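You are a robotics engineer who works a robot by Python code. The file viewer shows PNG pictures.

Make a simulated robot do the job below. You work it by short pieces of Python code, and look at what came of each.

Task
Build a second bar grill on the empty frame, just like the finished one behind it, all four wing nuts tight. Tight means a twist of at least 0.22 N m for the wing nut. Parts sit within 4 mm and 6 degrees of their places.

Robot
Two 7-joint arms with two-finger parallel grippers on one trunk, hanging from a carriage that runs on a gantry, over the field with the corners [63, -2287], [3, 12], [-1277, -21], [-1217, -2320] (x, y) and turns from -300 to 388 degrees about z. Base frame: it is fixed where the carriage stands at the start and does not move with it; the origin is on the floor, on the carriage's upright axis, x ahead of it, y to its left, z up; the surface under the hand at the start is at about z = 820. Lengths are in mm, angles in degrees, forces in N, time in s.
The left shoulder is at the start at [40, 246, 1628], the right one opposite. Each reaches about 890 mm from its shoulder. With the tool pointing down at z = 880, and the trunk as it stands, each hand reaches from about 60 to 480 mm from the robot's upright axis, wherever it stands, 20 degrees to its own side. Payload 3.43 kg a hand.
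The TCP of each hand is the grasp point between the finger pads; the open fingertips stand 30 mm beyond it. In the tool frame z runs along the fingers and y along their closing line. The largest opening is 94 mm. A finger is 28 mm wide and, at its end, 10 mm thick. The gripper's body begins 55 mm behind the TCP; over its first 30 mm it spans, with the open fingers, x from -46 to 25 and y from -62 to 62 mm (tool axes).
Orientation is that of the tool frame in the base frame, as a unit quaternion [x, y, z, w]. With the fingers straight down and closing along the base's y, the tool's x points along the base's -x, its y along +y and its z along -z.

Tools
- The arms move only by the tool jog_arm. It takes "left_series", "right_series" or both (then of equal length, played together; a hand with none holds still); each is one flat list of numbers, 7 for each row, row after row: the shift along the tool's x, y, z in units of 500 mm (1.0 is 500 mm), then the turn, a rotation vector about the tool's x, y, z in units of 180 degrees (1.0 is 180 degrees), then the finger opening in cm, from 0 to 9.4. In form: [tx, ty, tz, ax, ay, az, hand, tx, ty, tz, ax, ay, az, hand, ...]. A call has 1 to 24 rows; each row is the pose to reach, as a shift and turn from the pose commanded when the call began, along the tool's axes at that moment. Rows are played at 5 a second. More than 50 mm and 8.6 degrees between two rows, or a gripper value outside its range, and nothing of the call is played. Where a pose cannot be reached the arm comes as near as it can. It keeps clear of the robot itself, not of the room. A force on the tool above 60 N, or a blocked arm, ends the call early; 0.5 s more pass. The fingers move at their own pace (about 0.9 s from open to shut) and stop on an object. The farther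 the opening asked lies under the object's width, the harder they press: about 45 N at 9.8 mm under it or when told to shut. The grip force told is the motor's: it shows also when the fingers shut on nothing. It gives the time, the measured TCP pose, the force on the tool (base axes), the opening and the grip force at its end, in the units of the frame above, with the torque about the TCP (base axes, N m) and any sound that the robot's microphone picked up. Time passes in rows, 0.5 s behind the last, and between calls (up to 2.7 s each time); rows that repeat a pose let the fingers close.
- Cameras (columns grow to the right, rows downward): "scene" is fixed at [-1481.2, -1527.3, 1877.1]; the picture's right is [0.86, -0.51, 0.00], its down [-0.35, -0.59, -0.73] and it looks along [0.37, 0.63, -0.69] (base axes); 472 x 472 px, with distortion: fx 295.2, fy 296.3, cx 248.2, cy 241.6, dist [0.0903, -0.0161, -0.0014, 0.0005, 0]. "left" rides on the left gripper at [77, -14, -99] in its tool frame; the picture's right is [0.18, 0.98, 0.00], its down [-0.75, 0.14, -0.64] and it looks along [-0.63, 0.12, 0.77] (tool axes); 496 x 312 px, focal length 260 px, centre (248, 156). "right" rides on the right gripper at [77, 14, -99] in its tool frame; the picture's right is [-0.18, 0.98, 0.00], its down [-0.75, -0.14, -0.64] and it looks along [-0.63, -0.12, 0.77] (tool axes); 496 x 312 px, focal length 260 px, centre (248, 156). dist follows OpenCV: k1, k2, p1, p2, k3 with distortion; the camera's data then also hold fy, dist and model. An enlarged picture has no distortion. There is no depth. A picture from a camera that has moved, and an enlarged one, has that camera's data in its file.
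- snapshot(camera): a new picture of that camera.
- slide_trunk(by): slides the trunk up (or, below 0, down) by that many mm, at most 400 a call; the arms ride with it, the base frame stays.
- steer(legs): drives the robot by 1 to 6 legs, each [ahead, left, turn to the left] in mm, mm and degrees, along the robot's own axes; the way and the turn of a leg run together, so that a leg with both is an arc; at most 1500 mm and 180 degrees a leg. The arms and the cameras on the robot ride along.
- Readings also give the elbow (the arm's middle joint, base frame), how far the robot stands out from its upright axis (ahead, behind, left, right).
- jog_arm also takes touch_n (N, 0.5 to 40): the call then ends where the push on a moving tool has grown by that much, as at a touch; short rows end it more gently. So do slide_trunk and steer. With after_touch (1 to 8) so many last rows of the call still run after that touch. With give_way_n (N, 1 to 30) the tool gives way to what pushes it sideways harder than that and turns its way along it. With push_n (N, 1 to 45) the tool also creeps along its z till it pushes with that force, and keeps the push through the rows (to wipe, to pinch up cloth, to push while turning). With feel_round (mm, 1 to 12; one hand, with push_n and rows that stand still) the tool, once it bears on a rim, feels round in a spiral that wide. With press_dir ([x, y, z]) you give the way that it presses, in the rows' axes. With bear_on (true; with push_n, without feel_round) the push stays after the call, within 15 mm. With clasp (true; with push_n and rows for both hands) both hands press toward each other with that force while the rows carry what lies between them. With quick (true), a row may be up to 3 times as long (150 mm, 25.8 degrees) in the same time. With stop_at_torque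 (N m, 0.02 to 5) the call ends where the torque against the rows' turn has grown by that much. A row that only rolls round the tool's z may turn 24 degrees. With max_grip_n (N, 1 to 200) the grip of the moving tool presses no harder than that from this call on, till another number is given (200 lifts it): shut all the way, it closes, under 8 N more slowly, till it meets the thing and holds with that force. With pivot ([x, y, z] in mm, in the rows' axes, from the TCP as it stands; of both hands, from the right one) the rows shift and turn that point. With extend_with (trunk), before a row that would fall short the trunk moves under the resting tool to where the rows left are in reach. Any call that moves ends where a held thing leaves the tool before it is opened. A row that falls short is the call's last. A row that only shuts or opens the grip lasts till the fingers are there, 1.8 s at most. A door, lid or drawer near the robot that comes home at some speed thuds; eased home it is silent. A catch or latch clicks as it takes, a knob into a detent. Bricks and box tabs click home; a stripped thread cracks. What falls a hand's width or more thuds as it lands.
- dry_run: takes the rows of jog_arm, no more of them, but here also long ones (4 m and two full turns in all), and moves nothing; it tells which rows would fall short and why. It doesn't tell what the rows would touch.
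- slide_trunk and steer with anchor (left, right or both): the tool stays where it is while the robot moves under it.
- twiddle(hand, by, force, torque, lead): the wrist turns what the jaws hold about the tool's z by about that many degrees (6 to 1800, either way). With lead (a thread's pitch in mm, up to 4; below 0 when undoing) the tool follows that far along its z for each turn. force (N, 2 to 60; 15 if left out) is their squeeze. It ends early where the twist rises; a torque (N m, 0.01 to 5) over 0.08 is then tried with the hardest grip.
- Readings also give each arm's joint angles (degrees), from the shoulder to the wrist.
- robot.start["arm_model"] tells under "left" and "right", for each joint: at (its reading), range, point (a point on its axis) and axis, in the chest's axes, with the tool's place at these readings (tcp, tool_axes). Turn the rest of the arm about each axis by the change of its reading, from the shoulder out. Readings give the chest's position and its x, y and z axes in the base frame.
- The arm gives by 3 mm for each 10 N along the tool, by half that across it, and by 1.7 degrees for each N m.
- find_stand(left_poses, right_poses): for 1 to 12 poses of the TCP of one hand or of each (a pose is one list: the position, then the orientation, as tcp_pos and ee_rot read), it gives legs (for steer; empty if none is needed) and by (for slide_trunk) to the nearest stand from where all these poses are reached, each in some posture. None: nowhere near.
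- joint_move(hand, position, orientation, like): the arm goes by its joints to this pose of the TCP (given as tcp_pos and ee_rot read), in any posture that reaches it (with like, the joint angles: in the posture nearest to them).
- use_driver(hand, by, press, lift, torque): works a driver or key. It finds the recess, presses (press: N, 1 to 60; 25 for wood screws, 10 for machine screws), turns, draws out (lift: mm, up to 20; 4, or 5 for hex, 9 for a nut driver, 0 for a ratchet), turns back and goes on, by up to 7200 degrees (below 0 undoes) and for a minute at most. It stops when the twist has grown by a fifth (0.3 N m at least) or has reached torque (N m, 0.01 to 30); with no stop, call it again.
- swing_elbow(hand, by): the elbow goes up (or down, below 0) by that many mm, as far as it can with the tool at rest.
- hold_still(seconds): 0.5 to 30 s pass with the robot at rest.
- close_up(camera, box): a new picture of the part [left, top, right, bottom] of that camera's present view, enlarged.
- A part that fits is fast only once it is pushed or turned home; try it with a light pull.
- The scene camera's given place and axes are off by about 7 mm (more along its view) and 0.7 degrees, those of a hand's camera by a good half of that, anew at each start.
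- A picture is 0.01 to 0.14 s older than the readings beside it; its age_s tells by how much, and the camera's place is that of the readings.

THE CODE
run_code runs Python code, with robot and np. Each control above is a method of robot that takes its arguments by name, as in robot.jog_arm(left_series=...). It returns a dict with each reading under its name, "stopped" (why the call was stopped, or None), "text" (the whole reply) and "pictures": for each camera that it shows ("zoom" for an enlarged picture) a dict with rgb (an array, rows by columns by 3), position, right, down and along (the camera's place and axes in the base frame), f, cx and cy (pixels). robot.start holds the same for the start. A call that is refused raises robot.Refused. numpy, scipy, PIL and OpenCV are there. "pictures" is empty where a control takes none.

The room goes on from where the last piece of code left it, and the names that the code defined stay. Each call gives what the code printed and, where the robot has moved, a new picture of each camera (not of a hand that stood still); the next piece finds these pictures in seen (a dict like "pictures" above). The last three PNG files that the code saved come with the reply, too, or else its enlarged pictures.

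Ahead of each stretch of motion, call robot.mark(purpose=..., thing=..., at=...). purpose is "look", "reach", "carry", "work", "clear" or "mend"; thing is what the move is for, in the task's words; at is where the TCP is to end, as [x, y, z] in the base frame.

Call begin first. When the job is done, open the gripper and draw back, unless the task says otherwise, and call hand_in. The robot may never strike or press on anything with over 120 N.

Request:
begin()

```text
The code runs in /workdir/runs/start0.
time_s: 0.0
left_tcp_pos: [552.8, 208.5, 1140.6]
left_ee_rot: [0.0, 1.0, 0.0, 0.0]
left_ft_force: [0.7, 0.2, 0.0]
left_wrist_torque: [0.01, -0.02, -0.03]
left_gripper_width: 94.2
left_gripper_force: 0.1
left_joint angles: [21.1, -1.5, -3.9, 74.9, -0.1, -96.0, 4.3]
left_elbow: [192.6, 234.4, 1323.7]
right_tcp_pos: [468.7, -207.7, 1145.7]
right_ee_rot: [0.0, 1.0, 0.0, 0.001]
right_ft_force: [0.3, -1.2, 0.3]
right_wrist_torque: [-0.02, 0.04, -0.01]
right_gripper_width: 94.2
right_gripper_force: 0.1
right_joint angles: [6.8, -0.1, -6.2, 94.7, 3.2, -101.4, 3.0]
right_elbow: [112.3, -243.1, 1295.0]
trunk travel left (down, up): [-781.0, 0.0]
robot x, y, heading: [0.3, 0.5, 0.4]
stands out: [598.0, 94.0, 305.0, 304.0]
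chest position: [-0.4, -0.1, 1628.2]
chest axes: [[1.0, 0.0, 0.0], [0.0, 1.0, 0.0], [0.0, 0.0, 1.0]]
at 0 s; pictures: scene, right, left
```

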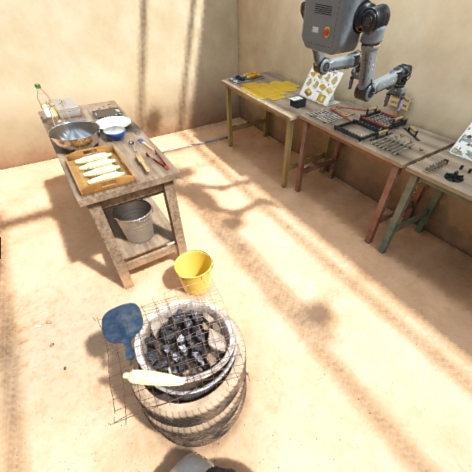

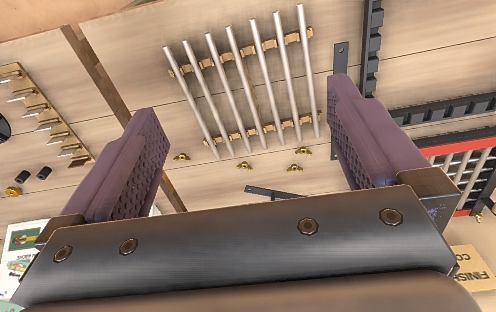

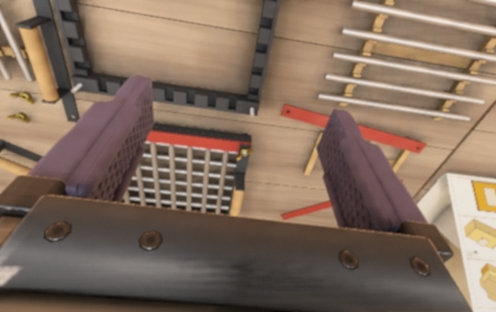

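```python
from PIL import Image
import json
print(robot.start.keys())
print({k:v for k,v in robot.start.items() if k not in('pictures','text')})
for c,p in robot.start['pictures'].items(): print(c,{k:v for k,v in p.items() if k!='rgb'})
z=robot.close_up(camera='scene',box=[300,70,440,180])
print(z['text']); print({k:v for k,v in z['pictures']['zoom'].items() if k!='rgb'}, z['pictures']['zoom']['rgb'].shape)
z=robot.close_up(camera='scene',box=[330,90,410,170])
```

```text
dict_keys(['stopped', 'text', 'time_s', 'left_tcp_pos', 'left_ee_rot', 'left_ft_force', 'left_wrist_torque', 'left_gripper_width', 'left_gripper_force', 'left_joint angles', 'left_elbow', 'right_tcp_pos', 'right_ee_rot', 'right_ft_force', 'right_wrist_torque', 'right_gripper_width', 'right_gripper_force', 'right_joint angles', 'right_elbow', 'trunk travel left (down, up)', 'robot x, y, heading', 'stands out', 'chest position', 'chest axes', 'pictures', 'arm_model'])
{'stopped': None, 'time_s': 0.0, 'left_tcp_pos': [552.8, 208.5, 1140.6], 'left_ee_rot': [0.0, 1.0, 0.0, 0.0], 'left_ft_force': [0.7, 0.2, 0.0], 'left_wrist_torque': [0.01, -0.02, -0.03], 'left_gripper_width': 94.2, 'left_gripper_force': 0.1, 'left_joint angles': [21.1, -1.5, -3.9, 74.9, -0.1, -96.0, 4.3], 'left_elbow': [192.6, 234.4, 1323.7], 'right_tcp_pos': [468.7, -207.7, 1145.7], 'right_ee_rot': [0.0, 1.0, 0.0, 0.001], 'right_ft_force': [0.3, -1.2, 0.3], 'right_wrist_torque': [-0.02, 0.04, -0.01], 'right_gripper_width': 94.2, 'right_gripper_force': 0.1, 'right_joint angles': [6.8, -0.1, -6.2, 94.7, 3.2, -101.4, 3.0], 'right_elbow': [112.3, -243.1, 1295.0], 'trunk travel left (down, up)': [-781.0, 0.0], 'robot x, y, heading': [0.3, 0.5, 0.4], 'stands out': [598.0, 94.0, 305.0, 304.0], 'chest position': [-0.4, -0.1, 1628.2], 'chest axes':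 [[1.0, 0.0, 0.0], [0.0, 1.0, 0.0], [0.0, 0.0, 1.0]], 'arm_model': {'left': {'at': [21.06, -1.52, -3.94, 74.94, -0.06, -96.04, 4.29], 'range': [[-66.0, 170.0], [-23.0, 147.0], [-147.0, 147.0], [2.0, 144.0], [-84.0, 84.0], [-115.0, 115.0], [-172.0, 172.0]], 'point': [[40.0, 173.2, 0.0], [40.0, 246.2, 0.0], [76.5, 243.5, -94.8], [190.8, 235.0, -304.8], [474.8, 214.1, -306.1], [552.3, 208.3, -297.8], [552.3, 208.3, -352.8]], 'axis': [[0.0, -1.0, 0.0], [0.9332, 0.0, 0.3593], [-0.3591, 0.0266, 0.9329], [-0.0736, -0.9973, 0.0001], [-0.1051, 0.0079, 0.9944], [-0.0747, -0.9972, 0.0], [-0.0001, 0.0, 1.0]], 'slides': [False, False, False, False, False, False, False], 'tcp': [552.3, 208.3, -487.8], 'tool_axes': [[-1.0, -0.0001, -0.0001], [-0.0001, 1.0, 0.0], [0.0001, 0.0, -1.0]]}, 'right': {'at': [6.75, -0.08, -6.15, 94.68, 3.22, -101.42, 2.96], 'range': [[-66.0, 170.0], [-23.0, 147.0], [-147.0, 147.0], [2.0, 144.0], [-84.0, 84.0], [-115.0, 115.0], [-172.0, 172.0]], 'point': [[40.0, -173.2, 0.0], [40.0, -246.2, 0.0], [52.0, -246.0, -100.9], [110.7, -242.3, -332.8], [392.7, -211.8, -307.5], [469.2, -207.9, -292.0], [469.2, -207.9, -347.0]], 'axis': [[0.0, -1.0, 0.0], [-0.9931, 0.0, -0.1176], [0.1176, 0.0015, -0.9931], [0.1066, -0.9942, 0.0111], [0.1978, 0.0102, -0.9802], [0.0516, -0.9987, 0.0], [0.0, 0.0, -1.0]], 'slides': [False, False, False, False, False, False, False], 'tcp': [469.2, -207.9, -482.0], 'tool_axes': [[-1.0, -0.0001, 0.0], [-0.0001, 1.0, 0.0], [0.0, 0.0, -1.0]]}}}
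scene {'position': array([-1481.2, -1527.3,  1877.1]), 'right': array([ 0.8596, -0.511 ,  0.    ]), 'down': array([-0.3507, -0.5898, -0.7274]), 'along': array([ 0.3717,  0.6253, -0.6862]), 'f': 295.2, 'cx': 248.2, 'cy': 241.6, 'fy': 296.3, 'dist': array([ 0.0903, -0.0161, -0.0014,  0.0005,  0.    ]), 'model': 'radial', 'age_s': 0.04}
right {'position': array([ 391.2, -193.4, 1246.3]), 'right': array([1.827e-01, 9.832e-01, 4.000e-04]), 'down': array([ 0.7539, -0.1403,  0.6418]), 'along': array([ 0.6311, -0.117 , -0.7669]), 'f': 260.1, 'cx': 248.0, 'cy': 156.0, 'age_s': 0.033}
left {'position': array([ 474.1,  194. , 1238.9]), 'right': array([-1.840e-01,  9.829e-01,  4.000e-04]), 'down': array([0.7532, 0.1407, 0.6425]), 'along': array([ 0.6315,  0.1184, -0.7664]), 'f': 260.1, 'cx': 248.0, 'cy': 156.0, 'age_s': 0.021}
3.51 times; it has an f, cx and cy of its own
{'position': array([-1481.2, -1527.3,  1877.1]), 'right': array([ 0.8596, -0.511 ,  0.    ]), 'down': array([-0.3507, -0.5898, -0.7274]), 'along': array([ 0.3717,  0.6253, -0.6862]), 'f': 1035.0, 'cx': -176.2, 'cy': 629.8, 'age_s': 0.04} (472, 472, 3)
at 0 s; pictures: 002_zoom.png, 003_zoom.png
```

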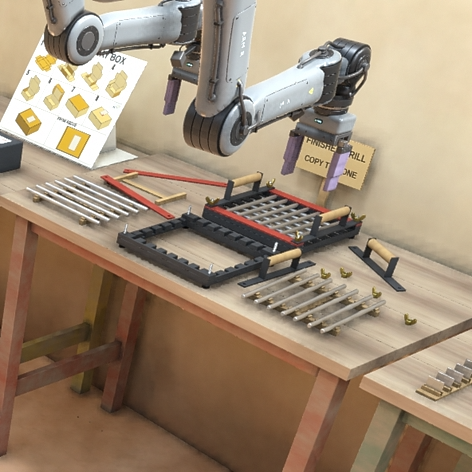

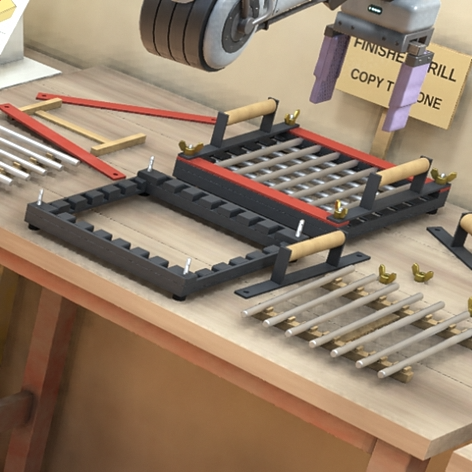

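```python
def save(p,name,s=1):
    im=Image.fromarray(p['rgb'])
    if s!=1: im=im.resize((int(im.width*s),int(im.height*s)),Image.LANCZOS)
    im.save(name)
Z={}
def zoom(cam,box,name=None,s=2):
    z=robot.close_up(camera=cam,box=box)['pictures']['zoom']
    if name: Z[name]=z; save(z,name+'.png',s)
    return z
zoom('scene',[352,100,412,150],'a');zoom('scene',[305,95,365,140],'b');zoom('scene',[365,115,425,170],'c')
```

```text
at 0 s; pictures: a.png, b.png, c.png
```

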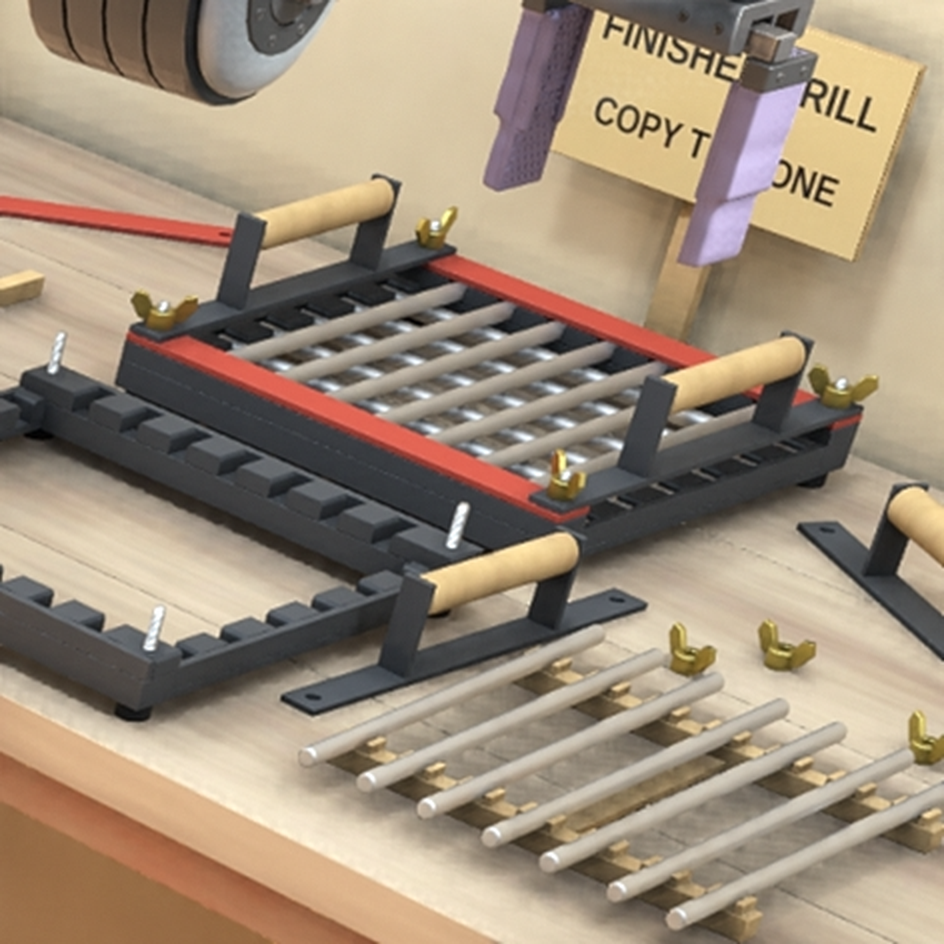

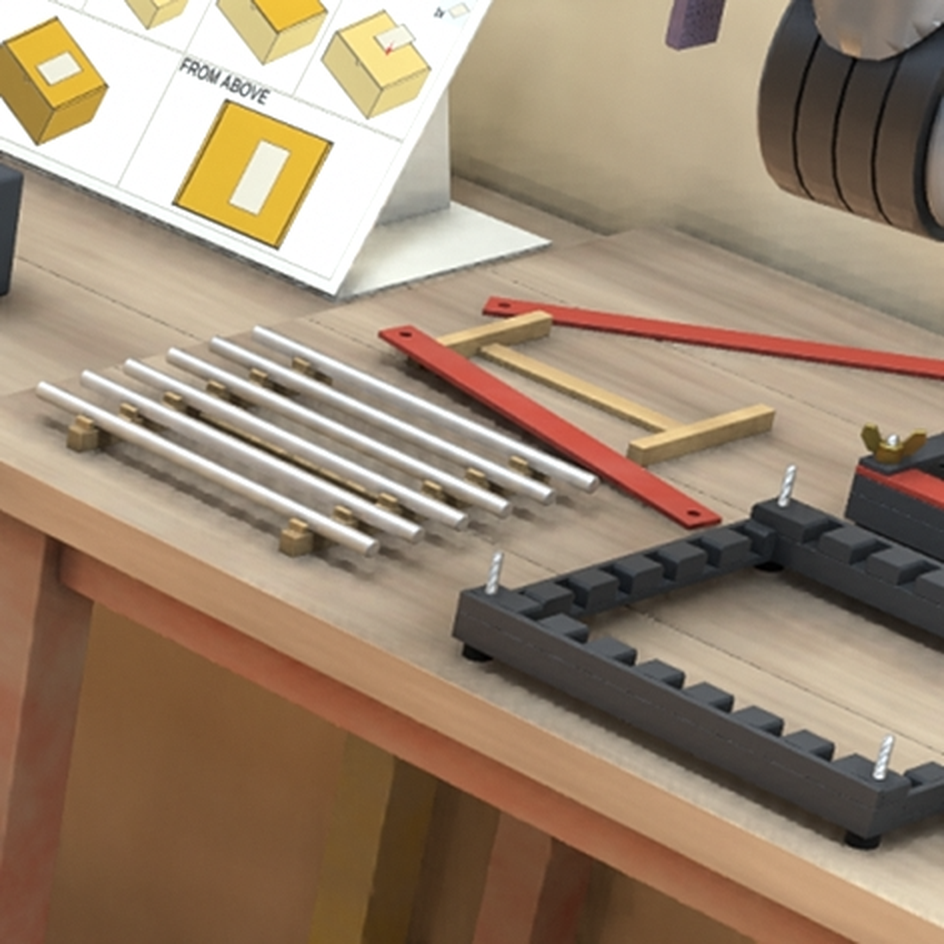

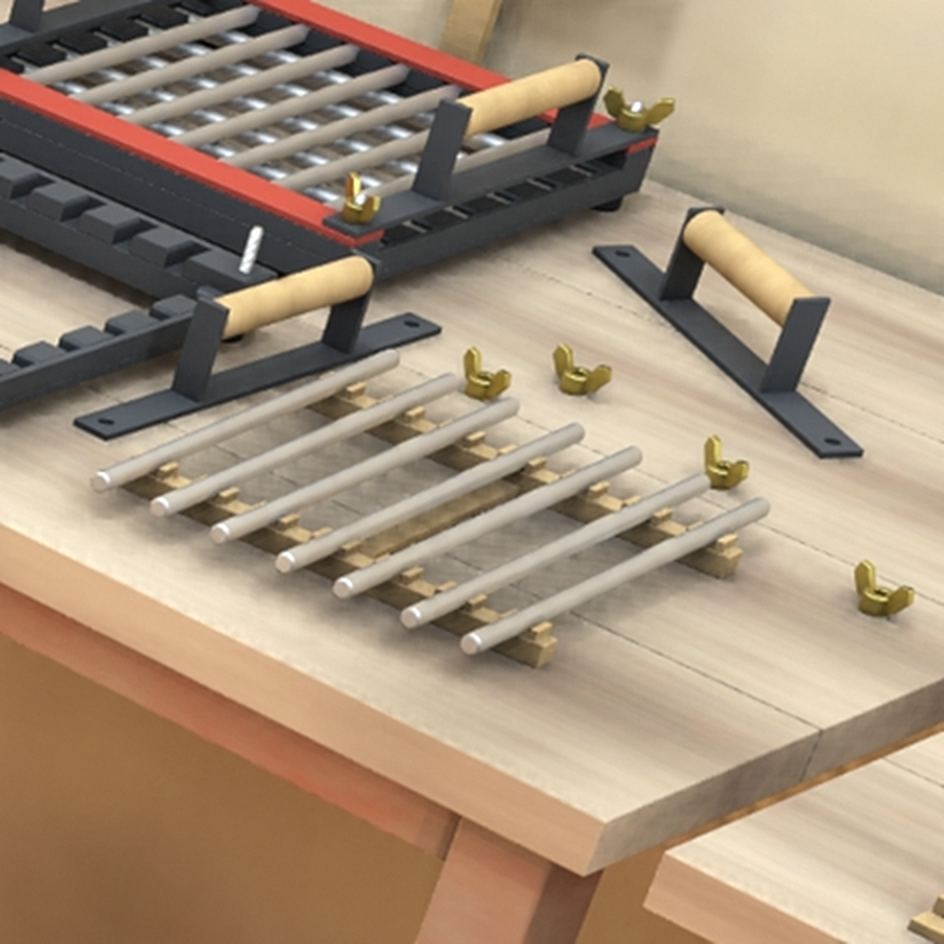

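```python
zoom('left',[0,0,300,190],'l1');zoom('left',[120,100,280,220],'l2');zoom('left',[270,0,496,230],'l3')
```

```text
at 0 s; pictures: l1.png, l2.png, l3.png
```

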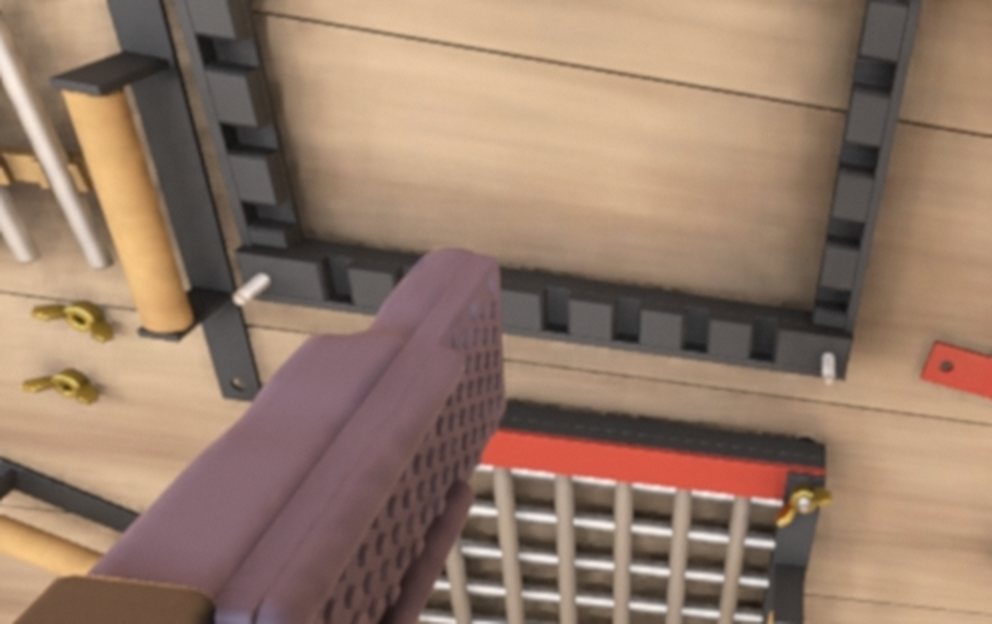

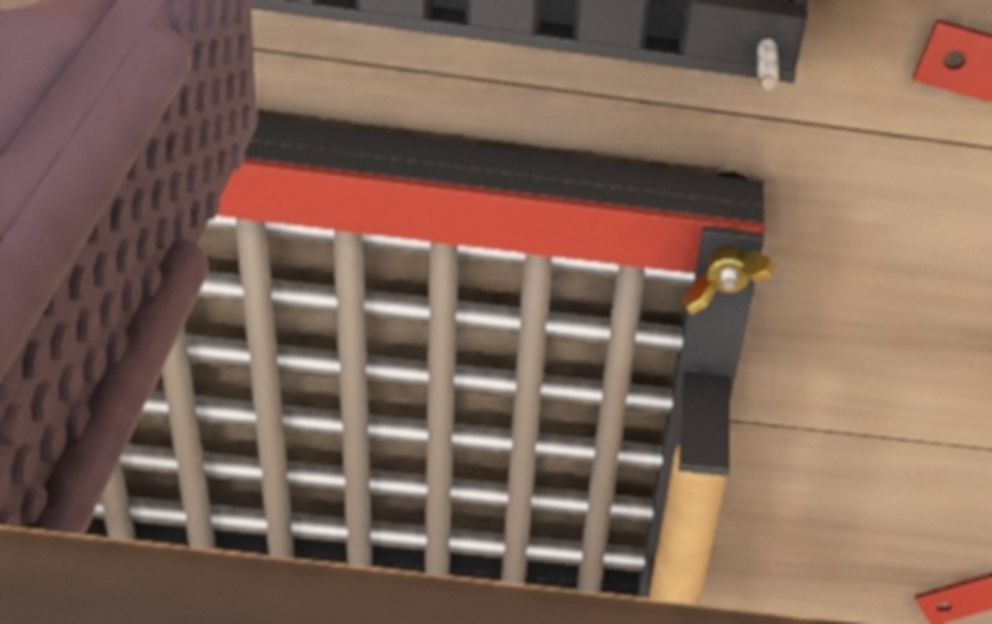

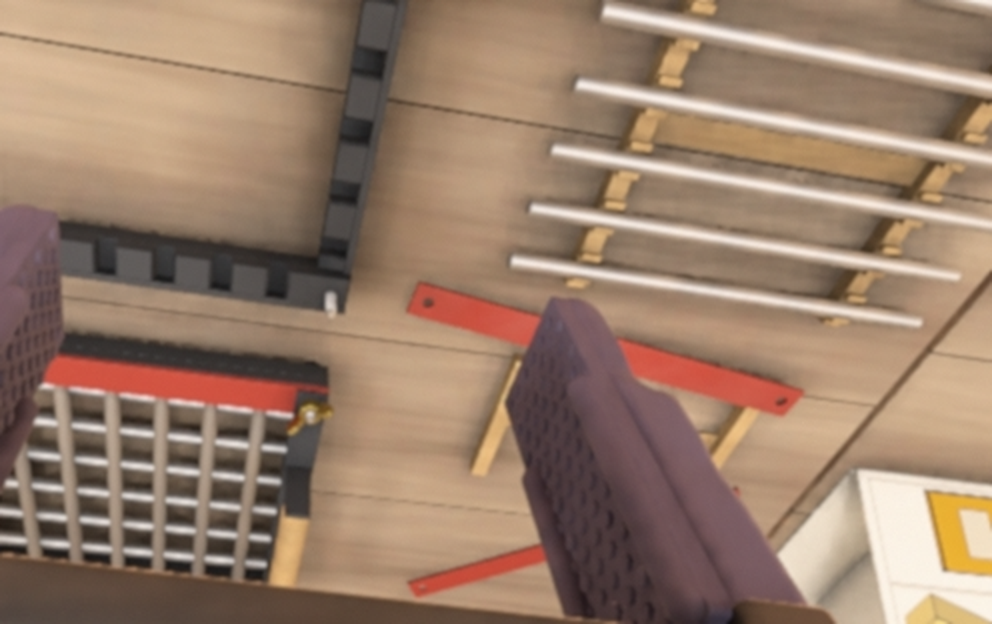

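```python
zoom('right',[140,0,400,200],'r1');zoom('right',[150,120,330,220],'r2');zoom('right',[330,0,496,230],'r3')
```

```text
at 0 s; pictures: r1.png, r2.png, r3.png
```

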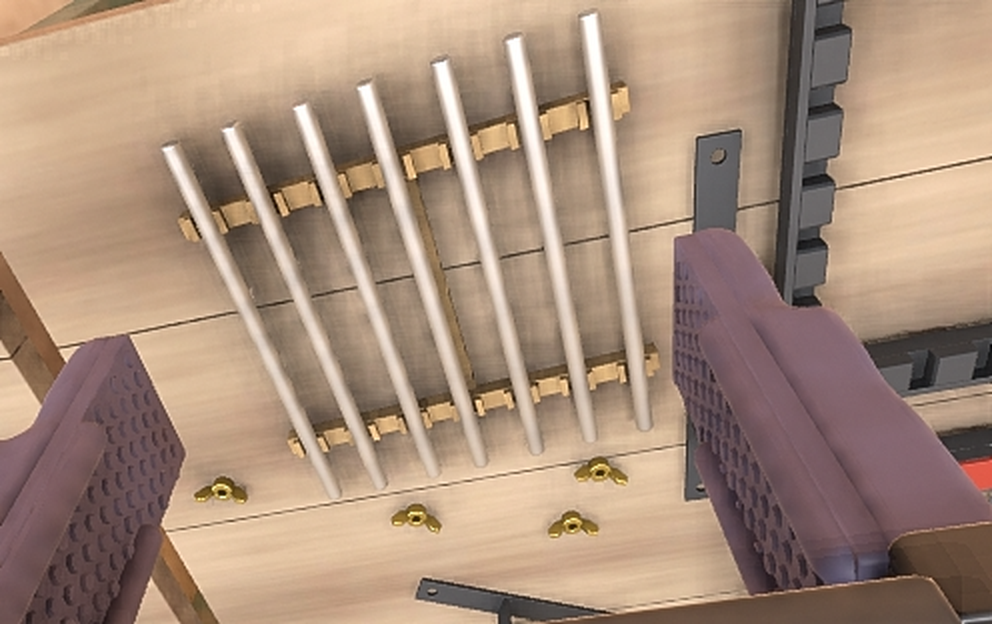

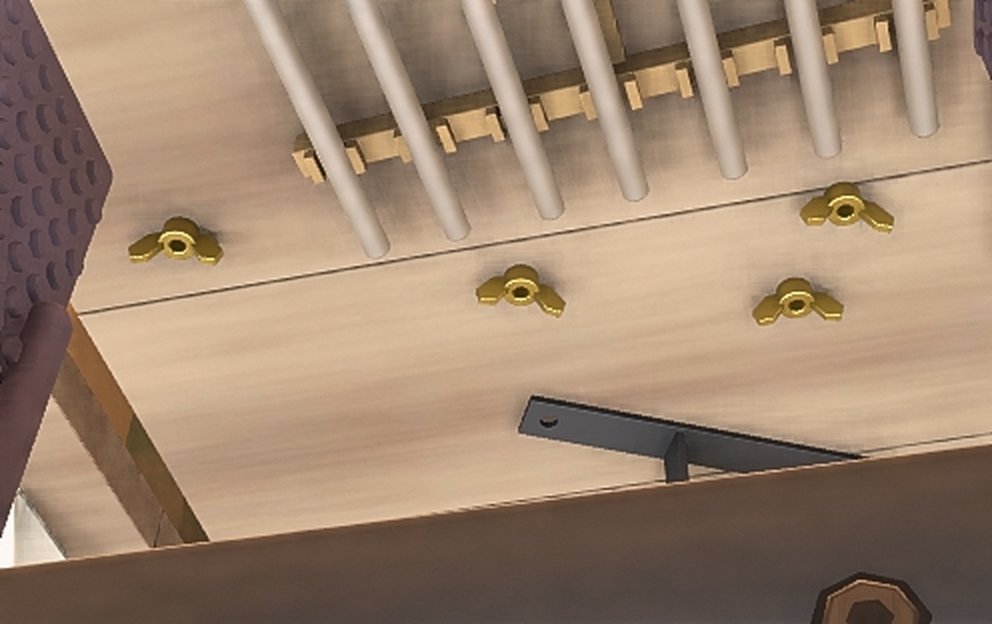

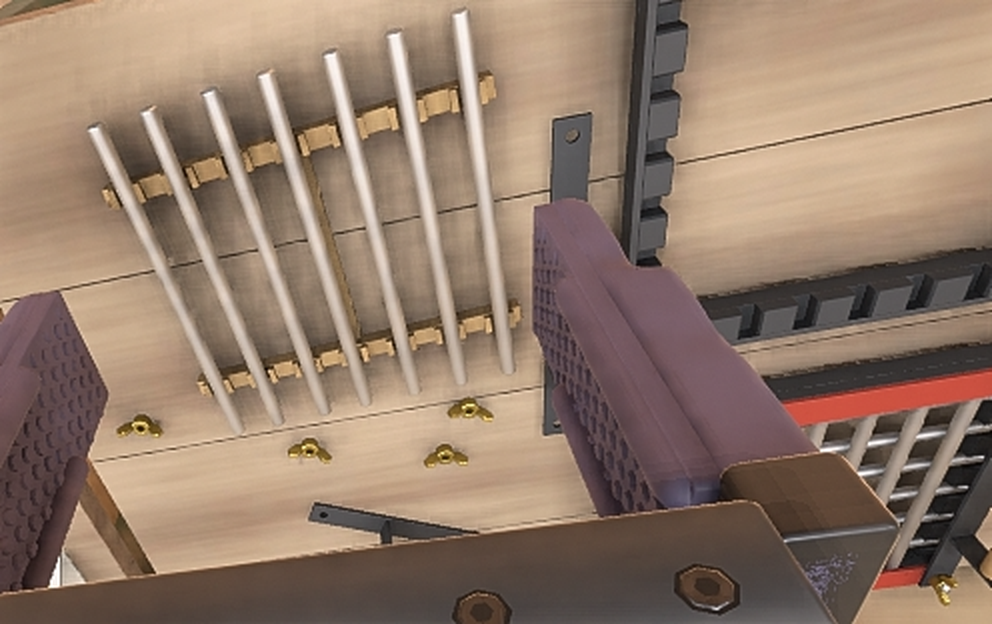

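```python
import time, cv2, pickle
from scipy.spatial.transform import Rotation as Rot
from scipy.optimize import least_squares
from PIL import ImageDraw
np.set_printoptions(precision=2,suppress=True,linewidth=160)
def Rc(p): 
    M=np.array([p['right'],p['down'],p['along']],float).T
    U,S,Vt=np.linalg.svd(M); return U@Vt
def proj(p,X):
    X=np.asarray(X,float); c=(X-p['position'])@Rc(p)
    return np.stack([p['f']*c[...,0]/c[...,2]+p['cx'],p['f']*c[...,1]/c[...,2]+p['cy']],-1)
def ray(p,u,v):
    d=Rc(p)@np.array([(u-p['cx'])/p['f'],(v-p['cy'])/p['f'],1.]); return np.array(p['position'],float),d/np.linalg.norm(d)
def onz(p,u,v,z):
    o,d=ray(p,u,v); return o+d*(z-o[2])/d[2]
def tri(obs):
    A=np.zeros((3,3));b=np.zeros(3)
    for p,u,v in obs:
        o,d=ray(p,u,v); M=np.eye(3)-np.outer(d,d); A+=M;b+=M@o
    X=np.linalg.solve(A,b)
    return X,[round(float(np.linalg.norm(np.cross(X-ray(p,u,v)[0],ray(p,u,v)[1]))),2) for p,u,v in obs]
t=time.time()
for box in ([0,0,124,78],[124,78,248,156],[100,100,183,152],[100,100,162,139]):
    z=robot.close_up(camera='left',box=box); p=z['pictures']['zoom']; print(z['text'],p['f'],p['cx'],p['cy'],p['position'],p['rgb'].shape,time.time()-t)
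for k,p in Z.items(): print(k,p['f'],p['cx'],p['cy'],p['position'])
```

```text
4.00 times; it has an f, cx and cy of its own 1040.5 992.0 624.0 [ 474.1  194.  1238.9] (312, 496, 3) 0.4509310722351074
4.00 times; it has an f, cx and cy of its own 1040.5 496.0 312.0 [ 474.1  194.  1238.9] (312, 496, 3) 0.7649483680725098
5.98 times; it has an f, cx and cy of its own 1554.5 884.4 335.3 [ 474.1  194.  1238.9] (312, 496, 3) 1.0587430000305176
8.00 times; it has an f, cx and cy of its own 2081.0 1184.0 448.0 [ 474.1  194.  1238.9] (312, 496, 3) 1.3365190029144287
a 2413.4 -823.9 1155.7 [-1481.2 -1527.3  1877.1]
b 2377.3 -446.3 1207.2 [-1481.2 -1527.3  1877.1]
c 2423.5 -931.7 1021.2 [-1481.2 -1527.3  1877.1]
l1 427.2 407.2 256.2 [ 474.1  194.  1238.9]
l2 676.3 372.8 145.6 [ 474.1  194.  1238.9]
l3 352.9 159.6 211.6 [ 474.1  194.  1238.9]
r1 405.8 213.7 243.4 [ 391.2 -193.4 1246.3]
r2 716.8 270.0 117.4 [ 391.2 -193.4 1246.3]
r3 352.9 159.6 211.6 [ 391.2 -193.4 1246.3]
at 0 s; pictures: 014_zoom.png, 015_zoom.png, 016_zoom.png
```

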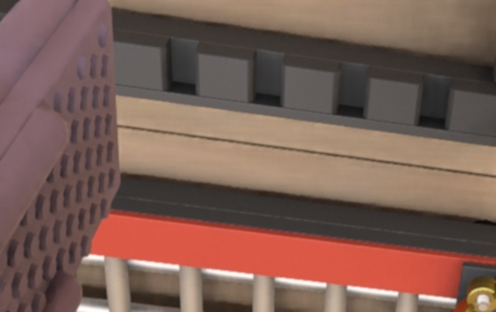

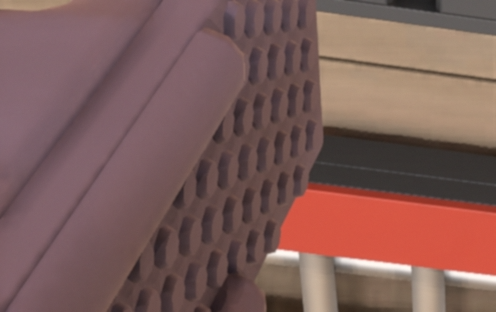

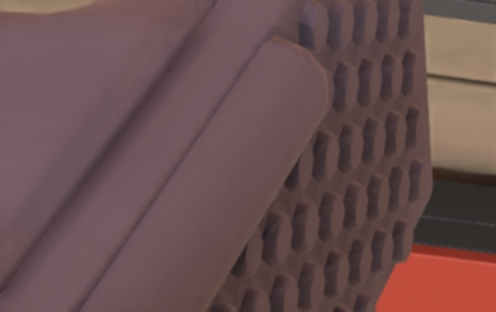

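```python
def mosaic(cam,k=4,box=None,st=None):
    # virtual undistorted picture, edge-based pixel coordinates
    tiles=[]
    if cam=='scene':
        box=box or [290,85,440,185]; w=h=70; step=60
        xs=np.arange(box[0],box[2]-10,step); ys=np.arange(box[1],box[3]-10,step)
        for y in ys:
            for x in xs: tiles.append(robot.close_up(camera=cam,box=[int(x),int(y),int(x+w),int(y+h)])['pictures']['zoom'])
        F=2400.
        c=[( (0-t['cx'])/t['f']*F,(0-t['cy'])/t['f']*F,(472-t['cx'])/t['f']*F,(472-t['cy'])/t['f']*F) for t in tiles]; c=np.array(c)
        cx=-np.floor(c[:,0].min()); cy=-np.floor(c[:,1].min()); W=int(c[:,2].max()+cx);H=int(c[:,3].max()+cy)
    else:
        box=box or [0,0,496,312]; w=int(round(496/k)); h=int(round(312/k))
        nx=int(np.ceil((box[2]-box[0])/w-1e-6)); ny=int(np.ceil((box[3]-box[1])/h-1e-6))
        for j in range(ny):
            for i in range(nx):
                x=min(box[0]+i*w,496-w); y=min(box[1]+j*h,312-h)
                tiles.append(robot.close_up(camera=cam,box=[x,y,x+w,y+h])['pictures']['zoom'])
        F=260.125*k; cx=(248-box[0])*k; cy=(156-box[1])*k; W=int((box[2]-box[0])*k);H=int((box[3]-box[1])*k)
    out=np.zeros((H,W,3),np.uint8)
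    for t in tiles:
        s=F/t['f']
        M=np.array([[s,0,(0.5-t['cx'])*s+cx-0.5],[0,s,(0.5-t['cy'])*s+cy-0.5]])
        im=cv2.warpAffine(t['rgb'],M,(W,H),flags=cv2.INTER_CUBIC,borderMode=cv2.BORDER_REPLICATE)
        m=cv2.warpAffine(np.ones(t['rgb'].shape[:2],np.uint8),M,(W,H),flags=cv2.INTER_NEAREST)
        m=cv2.dilate(m,np.ones((2,2),np.uint8))
        out[m>0]=im[m>0]
    p={k_:np.array(tiles[0][k_]) for k_ in('position','right','down','along')}
    p.update(rgb=out,f=F,cx=float(cx),cy=float(cy),cam=cam)
    if st is not None and cam!='scene':
        p['tcp']=np.array(st[cam+'_tcp_pos']);p['q']=np.array(st[cam+'_ee_rot']);p['w']=st[cam+'_gripper_width']
    return p
V={}
t=time.time()
V['S0']=mosaic('scene'); V['L0']=mosaic('left',4,st=robot.start); V['R0']=mosaic('right',4,st=robot.start)
print(time.time()-t,[v['rgb'].shape for v in V.values()])
for k,v in V.items(): save(v,k+'.png')
```

```text
Traceback (most recent call last):
  File "code6", line 36, in <module>
    V['S0']=mosaic('scene'); V['L0']=mosaic('left',4,st=robot.start); V['R0']=mosaic('right',4,st=robot.start)
            ~~~~~~^^^^^^^^^
  File "code6", line 9, in mosaic
    for x in xs: tiles.append(robot.close_up(camera=cam,box=[int(x),int(y),int(x+w),int(y+h)])['pictures']['zoom'])
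                              ~~~~~~~~~~~~~~^^^^^^^^^^^^^^^^^^^^^^^^^^^^^^^^^^^^^^^^^^^^^^^^^^
Refused: 480 is not a number from 0 to 472
at 0 s; pictures: 017_zoom.png, 018_zoom.png
```

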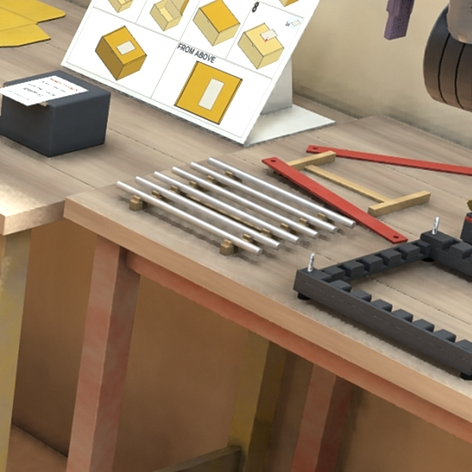

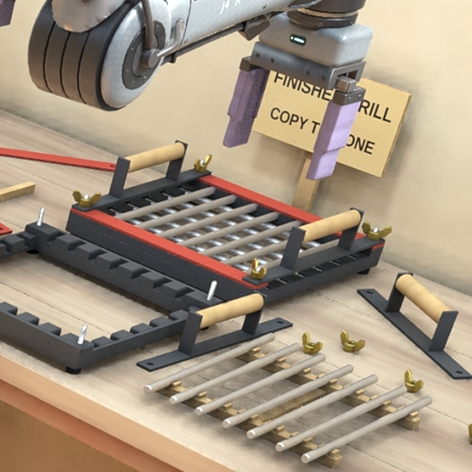

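```python
SB=[300,85,425,180]
t=time.time()
V['S0']=mosaic('scene',box=SB); V['L0']=mosaic('left',4,st=robot.start); V['R0']=mosaic('right',4,st=robot.start)
print(time.time()-t,[v['rgb'].shape for v in V.values()])
for k,v in V.items(): save(v,k+'.png')
```

```text
17.856645107269287 [(1032, 1030, 3), (1248, 1984, 3), (1248, 1984, 3)]
at 0 s; pictures: S0.png, L0.png, R0.png
```

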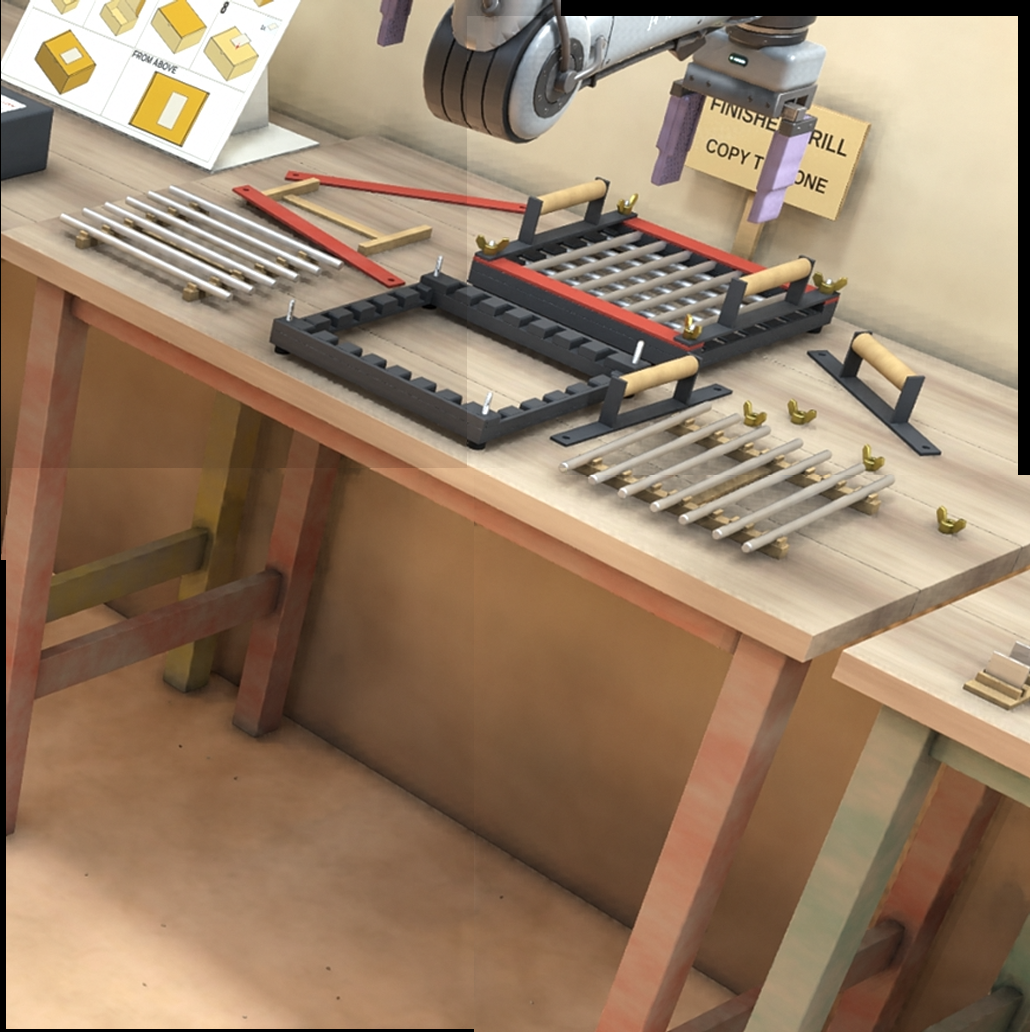

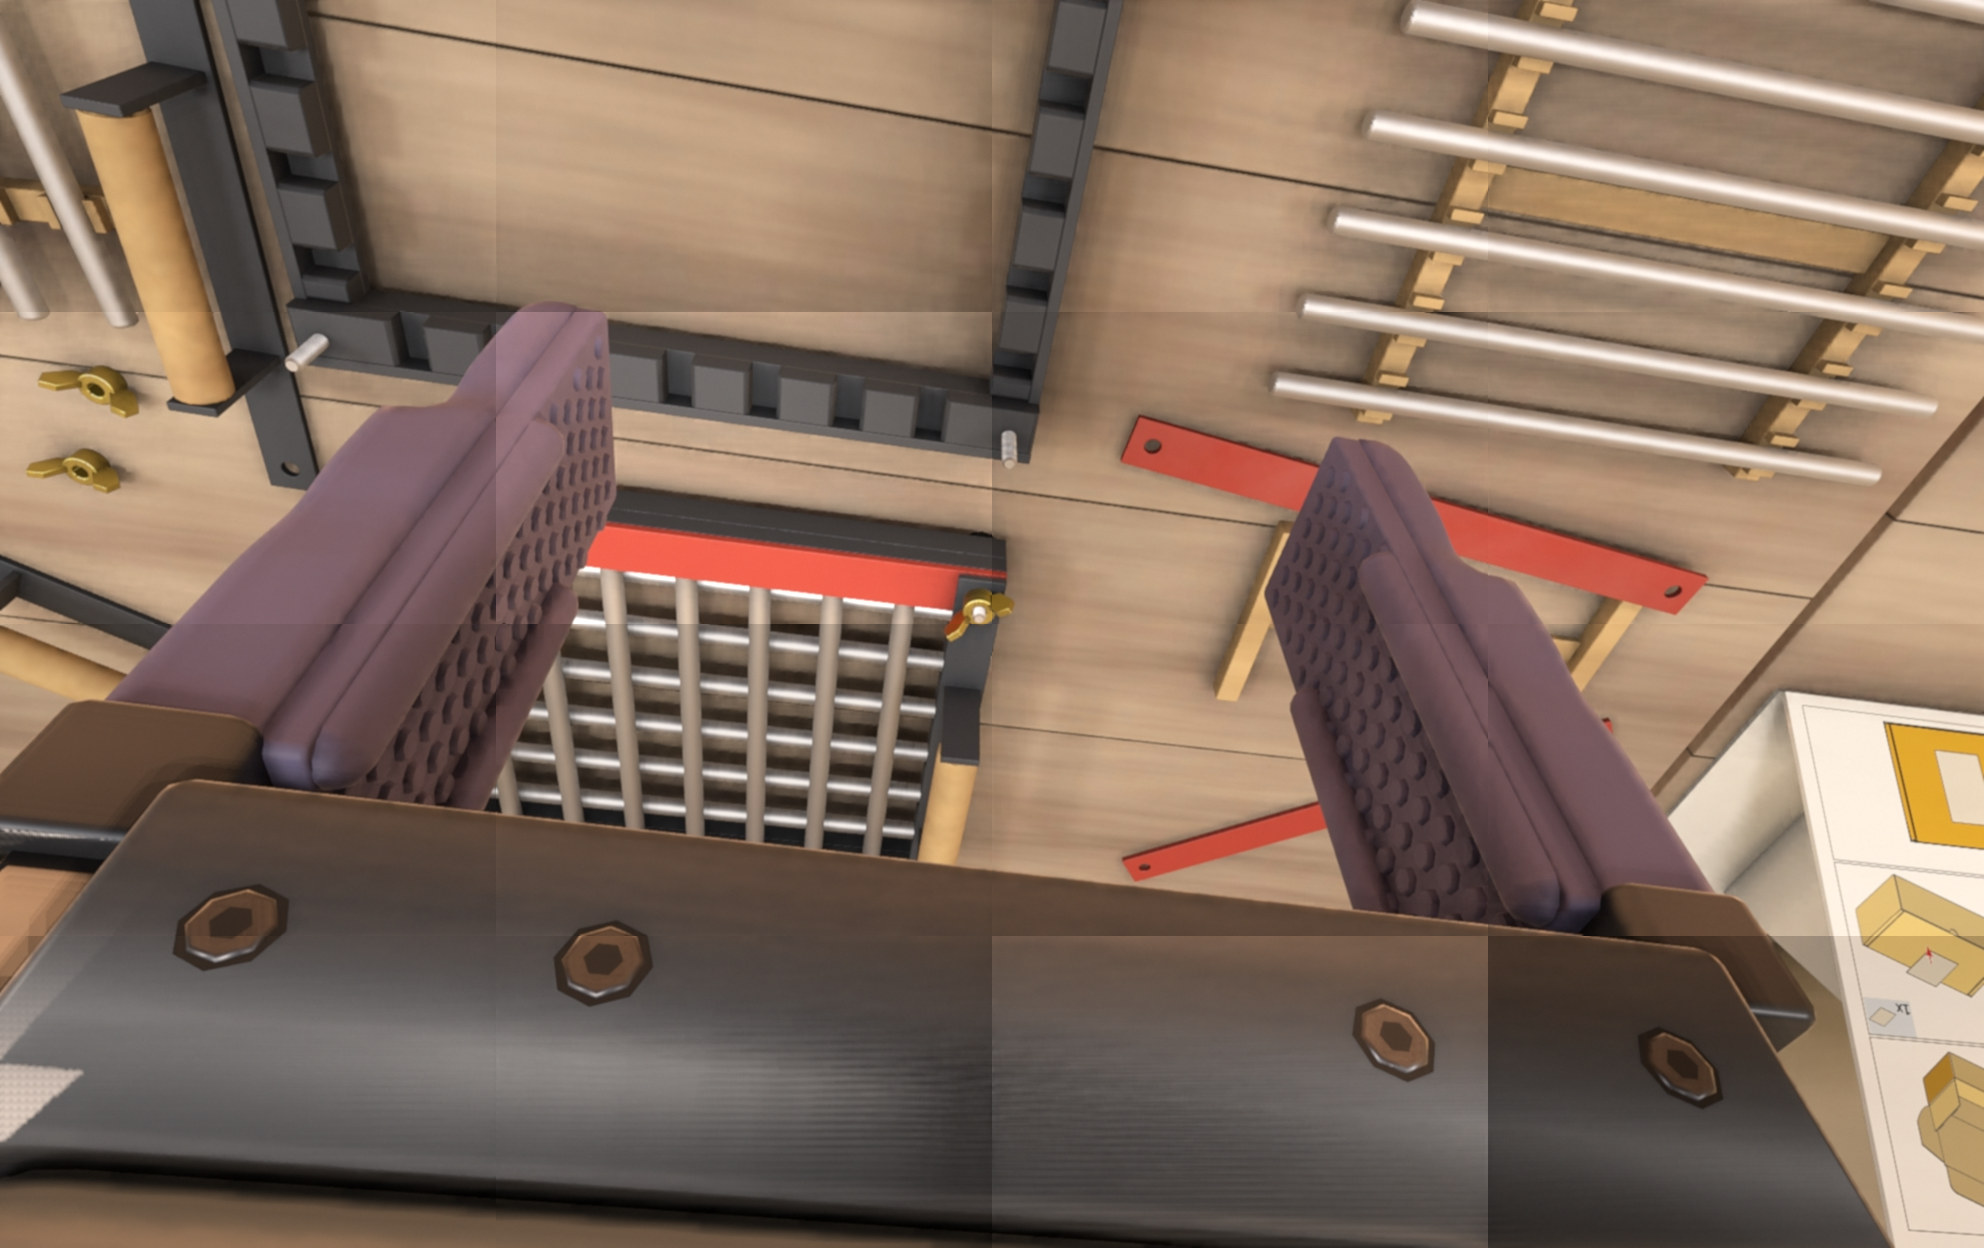

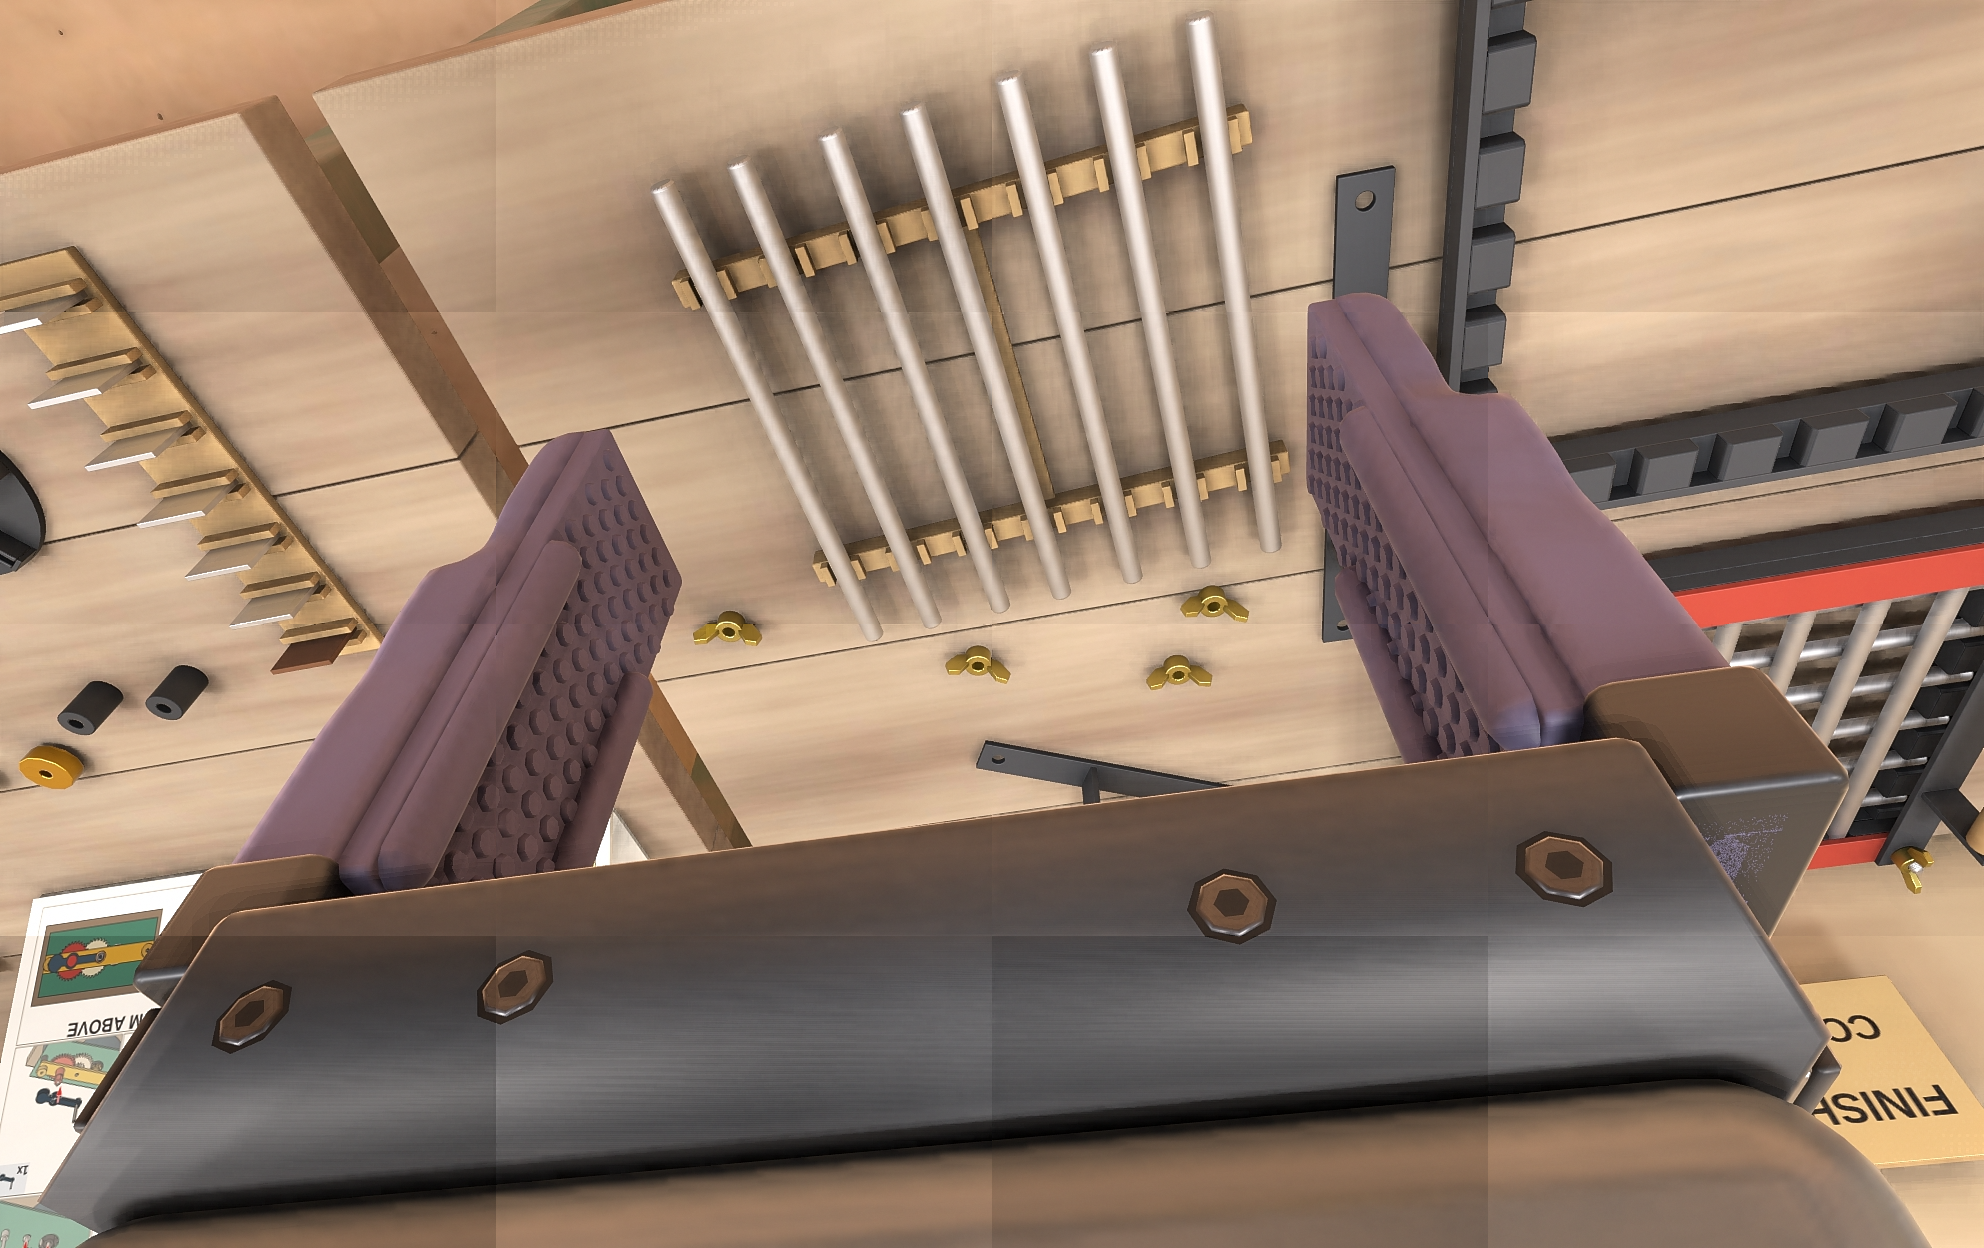

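```python
def crops(items,name,r=24,s=6,cols=6):
    # items: (view,u,v,label); shows crosshair at the edge-based coordinate
    n=len(items); cols=min(cols,n); rows=(n+cols-1)//cols; S=2*r*s
    out=Image.new('RGB',(cols*S,rows*S))
    for i,(vw,u,v,lab) in enumerate(items):
        p=V[vw] if isinstance(vw,str) else vw
        M=np.array([[s,0,(0.5-u)*s+S/2-0.5],[0,s,(0.5-v)*s+S/2-0.5]])
        im=Image.fromarray(cv2.warpAffine(p['rgb'],M,(S,S),flags=cv2.INTER_CUBIC)); d=ImageDraw.Draw(im)
        c=S/2
        for a,b in(((c-22,c),(c-6,c)),((c+6,c),(c+22,c)),((c,c-22),(c,c-6)),((c,c+6),(c,c+22))): d.line([a,b],fill=(0,255,0))
        d.point((c,c),fill=(0,255,0))
        d.text((3,3),f'{lab} {u:.1f},{v:.1f}',fill=(0,255,255)); d.rectangle([0,0,S-1,S-1],outline=(255,255,255))
        out.paste(im,((i%cols)*S,(i//cols)*S))
    out.save(name+'.png')
OBS={
'nutA':{'L0':(97,390),'R0':(1213,606),'S0':(755,414)},
'nutB':{'L0':(82,470),'R0':(1178,675),'S0':(799,412)},
'nutC':{'R0':(978,665),'S0':(873,459)},
'nutD':{'R0':(729,631),'S0':(950,520)},
'h1n':{'R0':(1365,200),'S0':(567,437)},
'h1f':{'L0':(290,468),'R0':(1344,625),'S0':(717,389)},
'h2a':{'R0':(997,758),'S0':(927,447)},
'sFR':{'L0':(293,363),'S0':(639,343)},
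'sFL':{'L0':(1009,464),'S0':(440,258)},
's1a':{'L0':(1152,446),'S0':(392,281)},
's1b':{'L0':(1673,591),'S0':(244,189)},
's2a':{'L0':(1144,867),'S0':(521,207)},
'mNL':{'L0':(979,615),'S0':(492,241)},
'mFL':{'R0':(1915,868),'S0':(628,200)},
'tc':{'R0':(313,95),'S0':(812,637)},
}
for k,o in OBS.items(): print(k,*tri([(V[v],*uv) for v,uv in o.items()]))
crops([(v,*uv,k+v) for k,o in OBS.items() for v,uv in o.items()],'c',r=16,s=8,cols=7)
```

```text
nutA [ 735.05 -133.85  832.4 ] [13.58, 10.59, 21.63]
nutB [ 776.93 -153.76  833.99] [13.63, 11.95, 22.6]
nutC [ 741.26 -259.81  833.13] [14.65, 14.65]
nutD [ 694.65 -380.29  833.91] [14.23, 14.23]
h1n [547.95 -57.52 809.97] [14.44, 14.44]
h1f [764.44 -66.01 826.41] [14.29, 11.26, 23.39]
h2a [ 815.8  -264.37  830.47] [14.18, 14.18]
sFR [675.42 -14.89 877.39] [18.97, 18.97]
sFL [676.76 254.64 866.79] [20.14, 20.14]
s1a [690.86 325.99 811.21] [18.72, 18.72]
s1b [742.22 634.4  798.61] [14.78, 14.78]
s2a [959.61 393.54 831.73] [21.84, 21.84]
mNL [749.7  253.41 874.41] [19.49, 19.49]
mFL [1006.16  285.82  849.81] [17.08, 17.08]
tc [ 430.89 -448.5   817.07] [15.92, 15.92]
at 0 s; pictures: c.png
```

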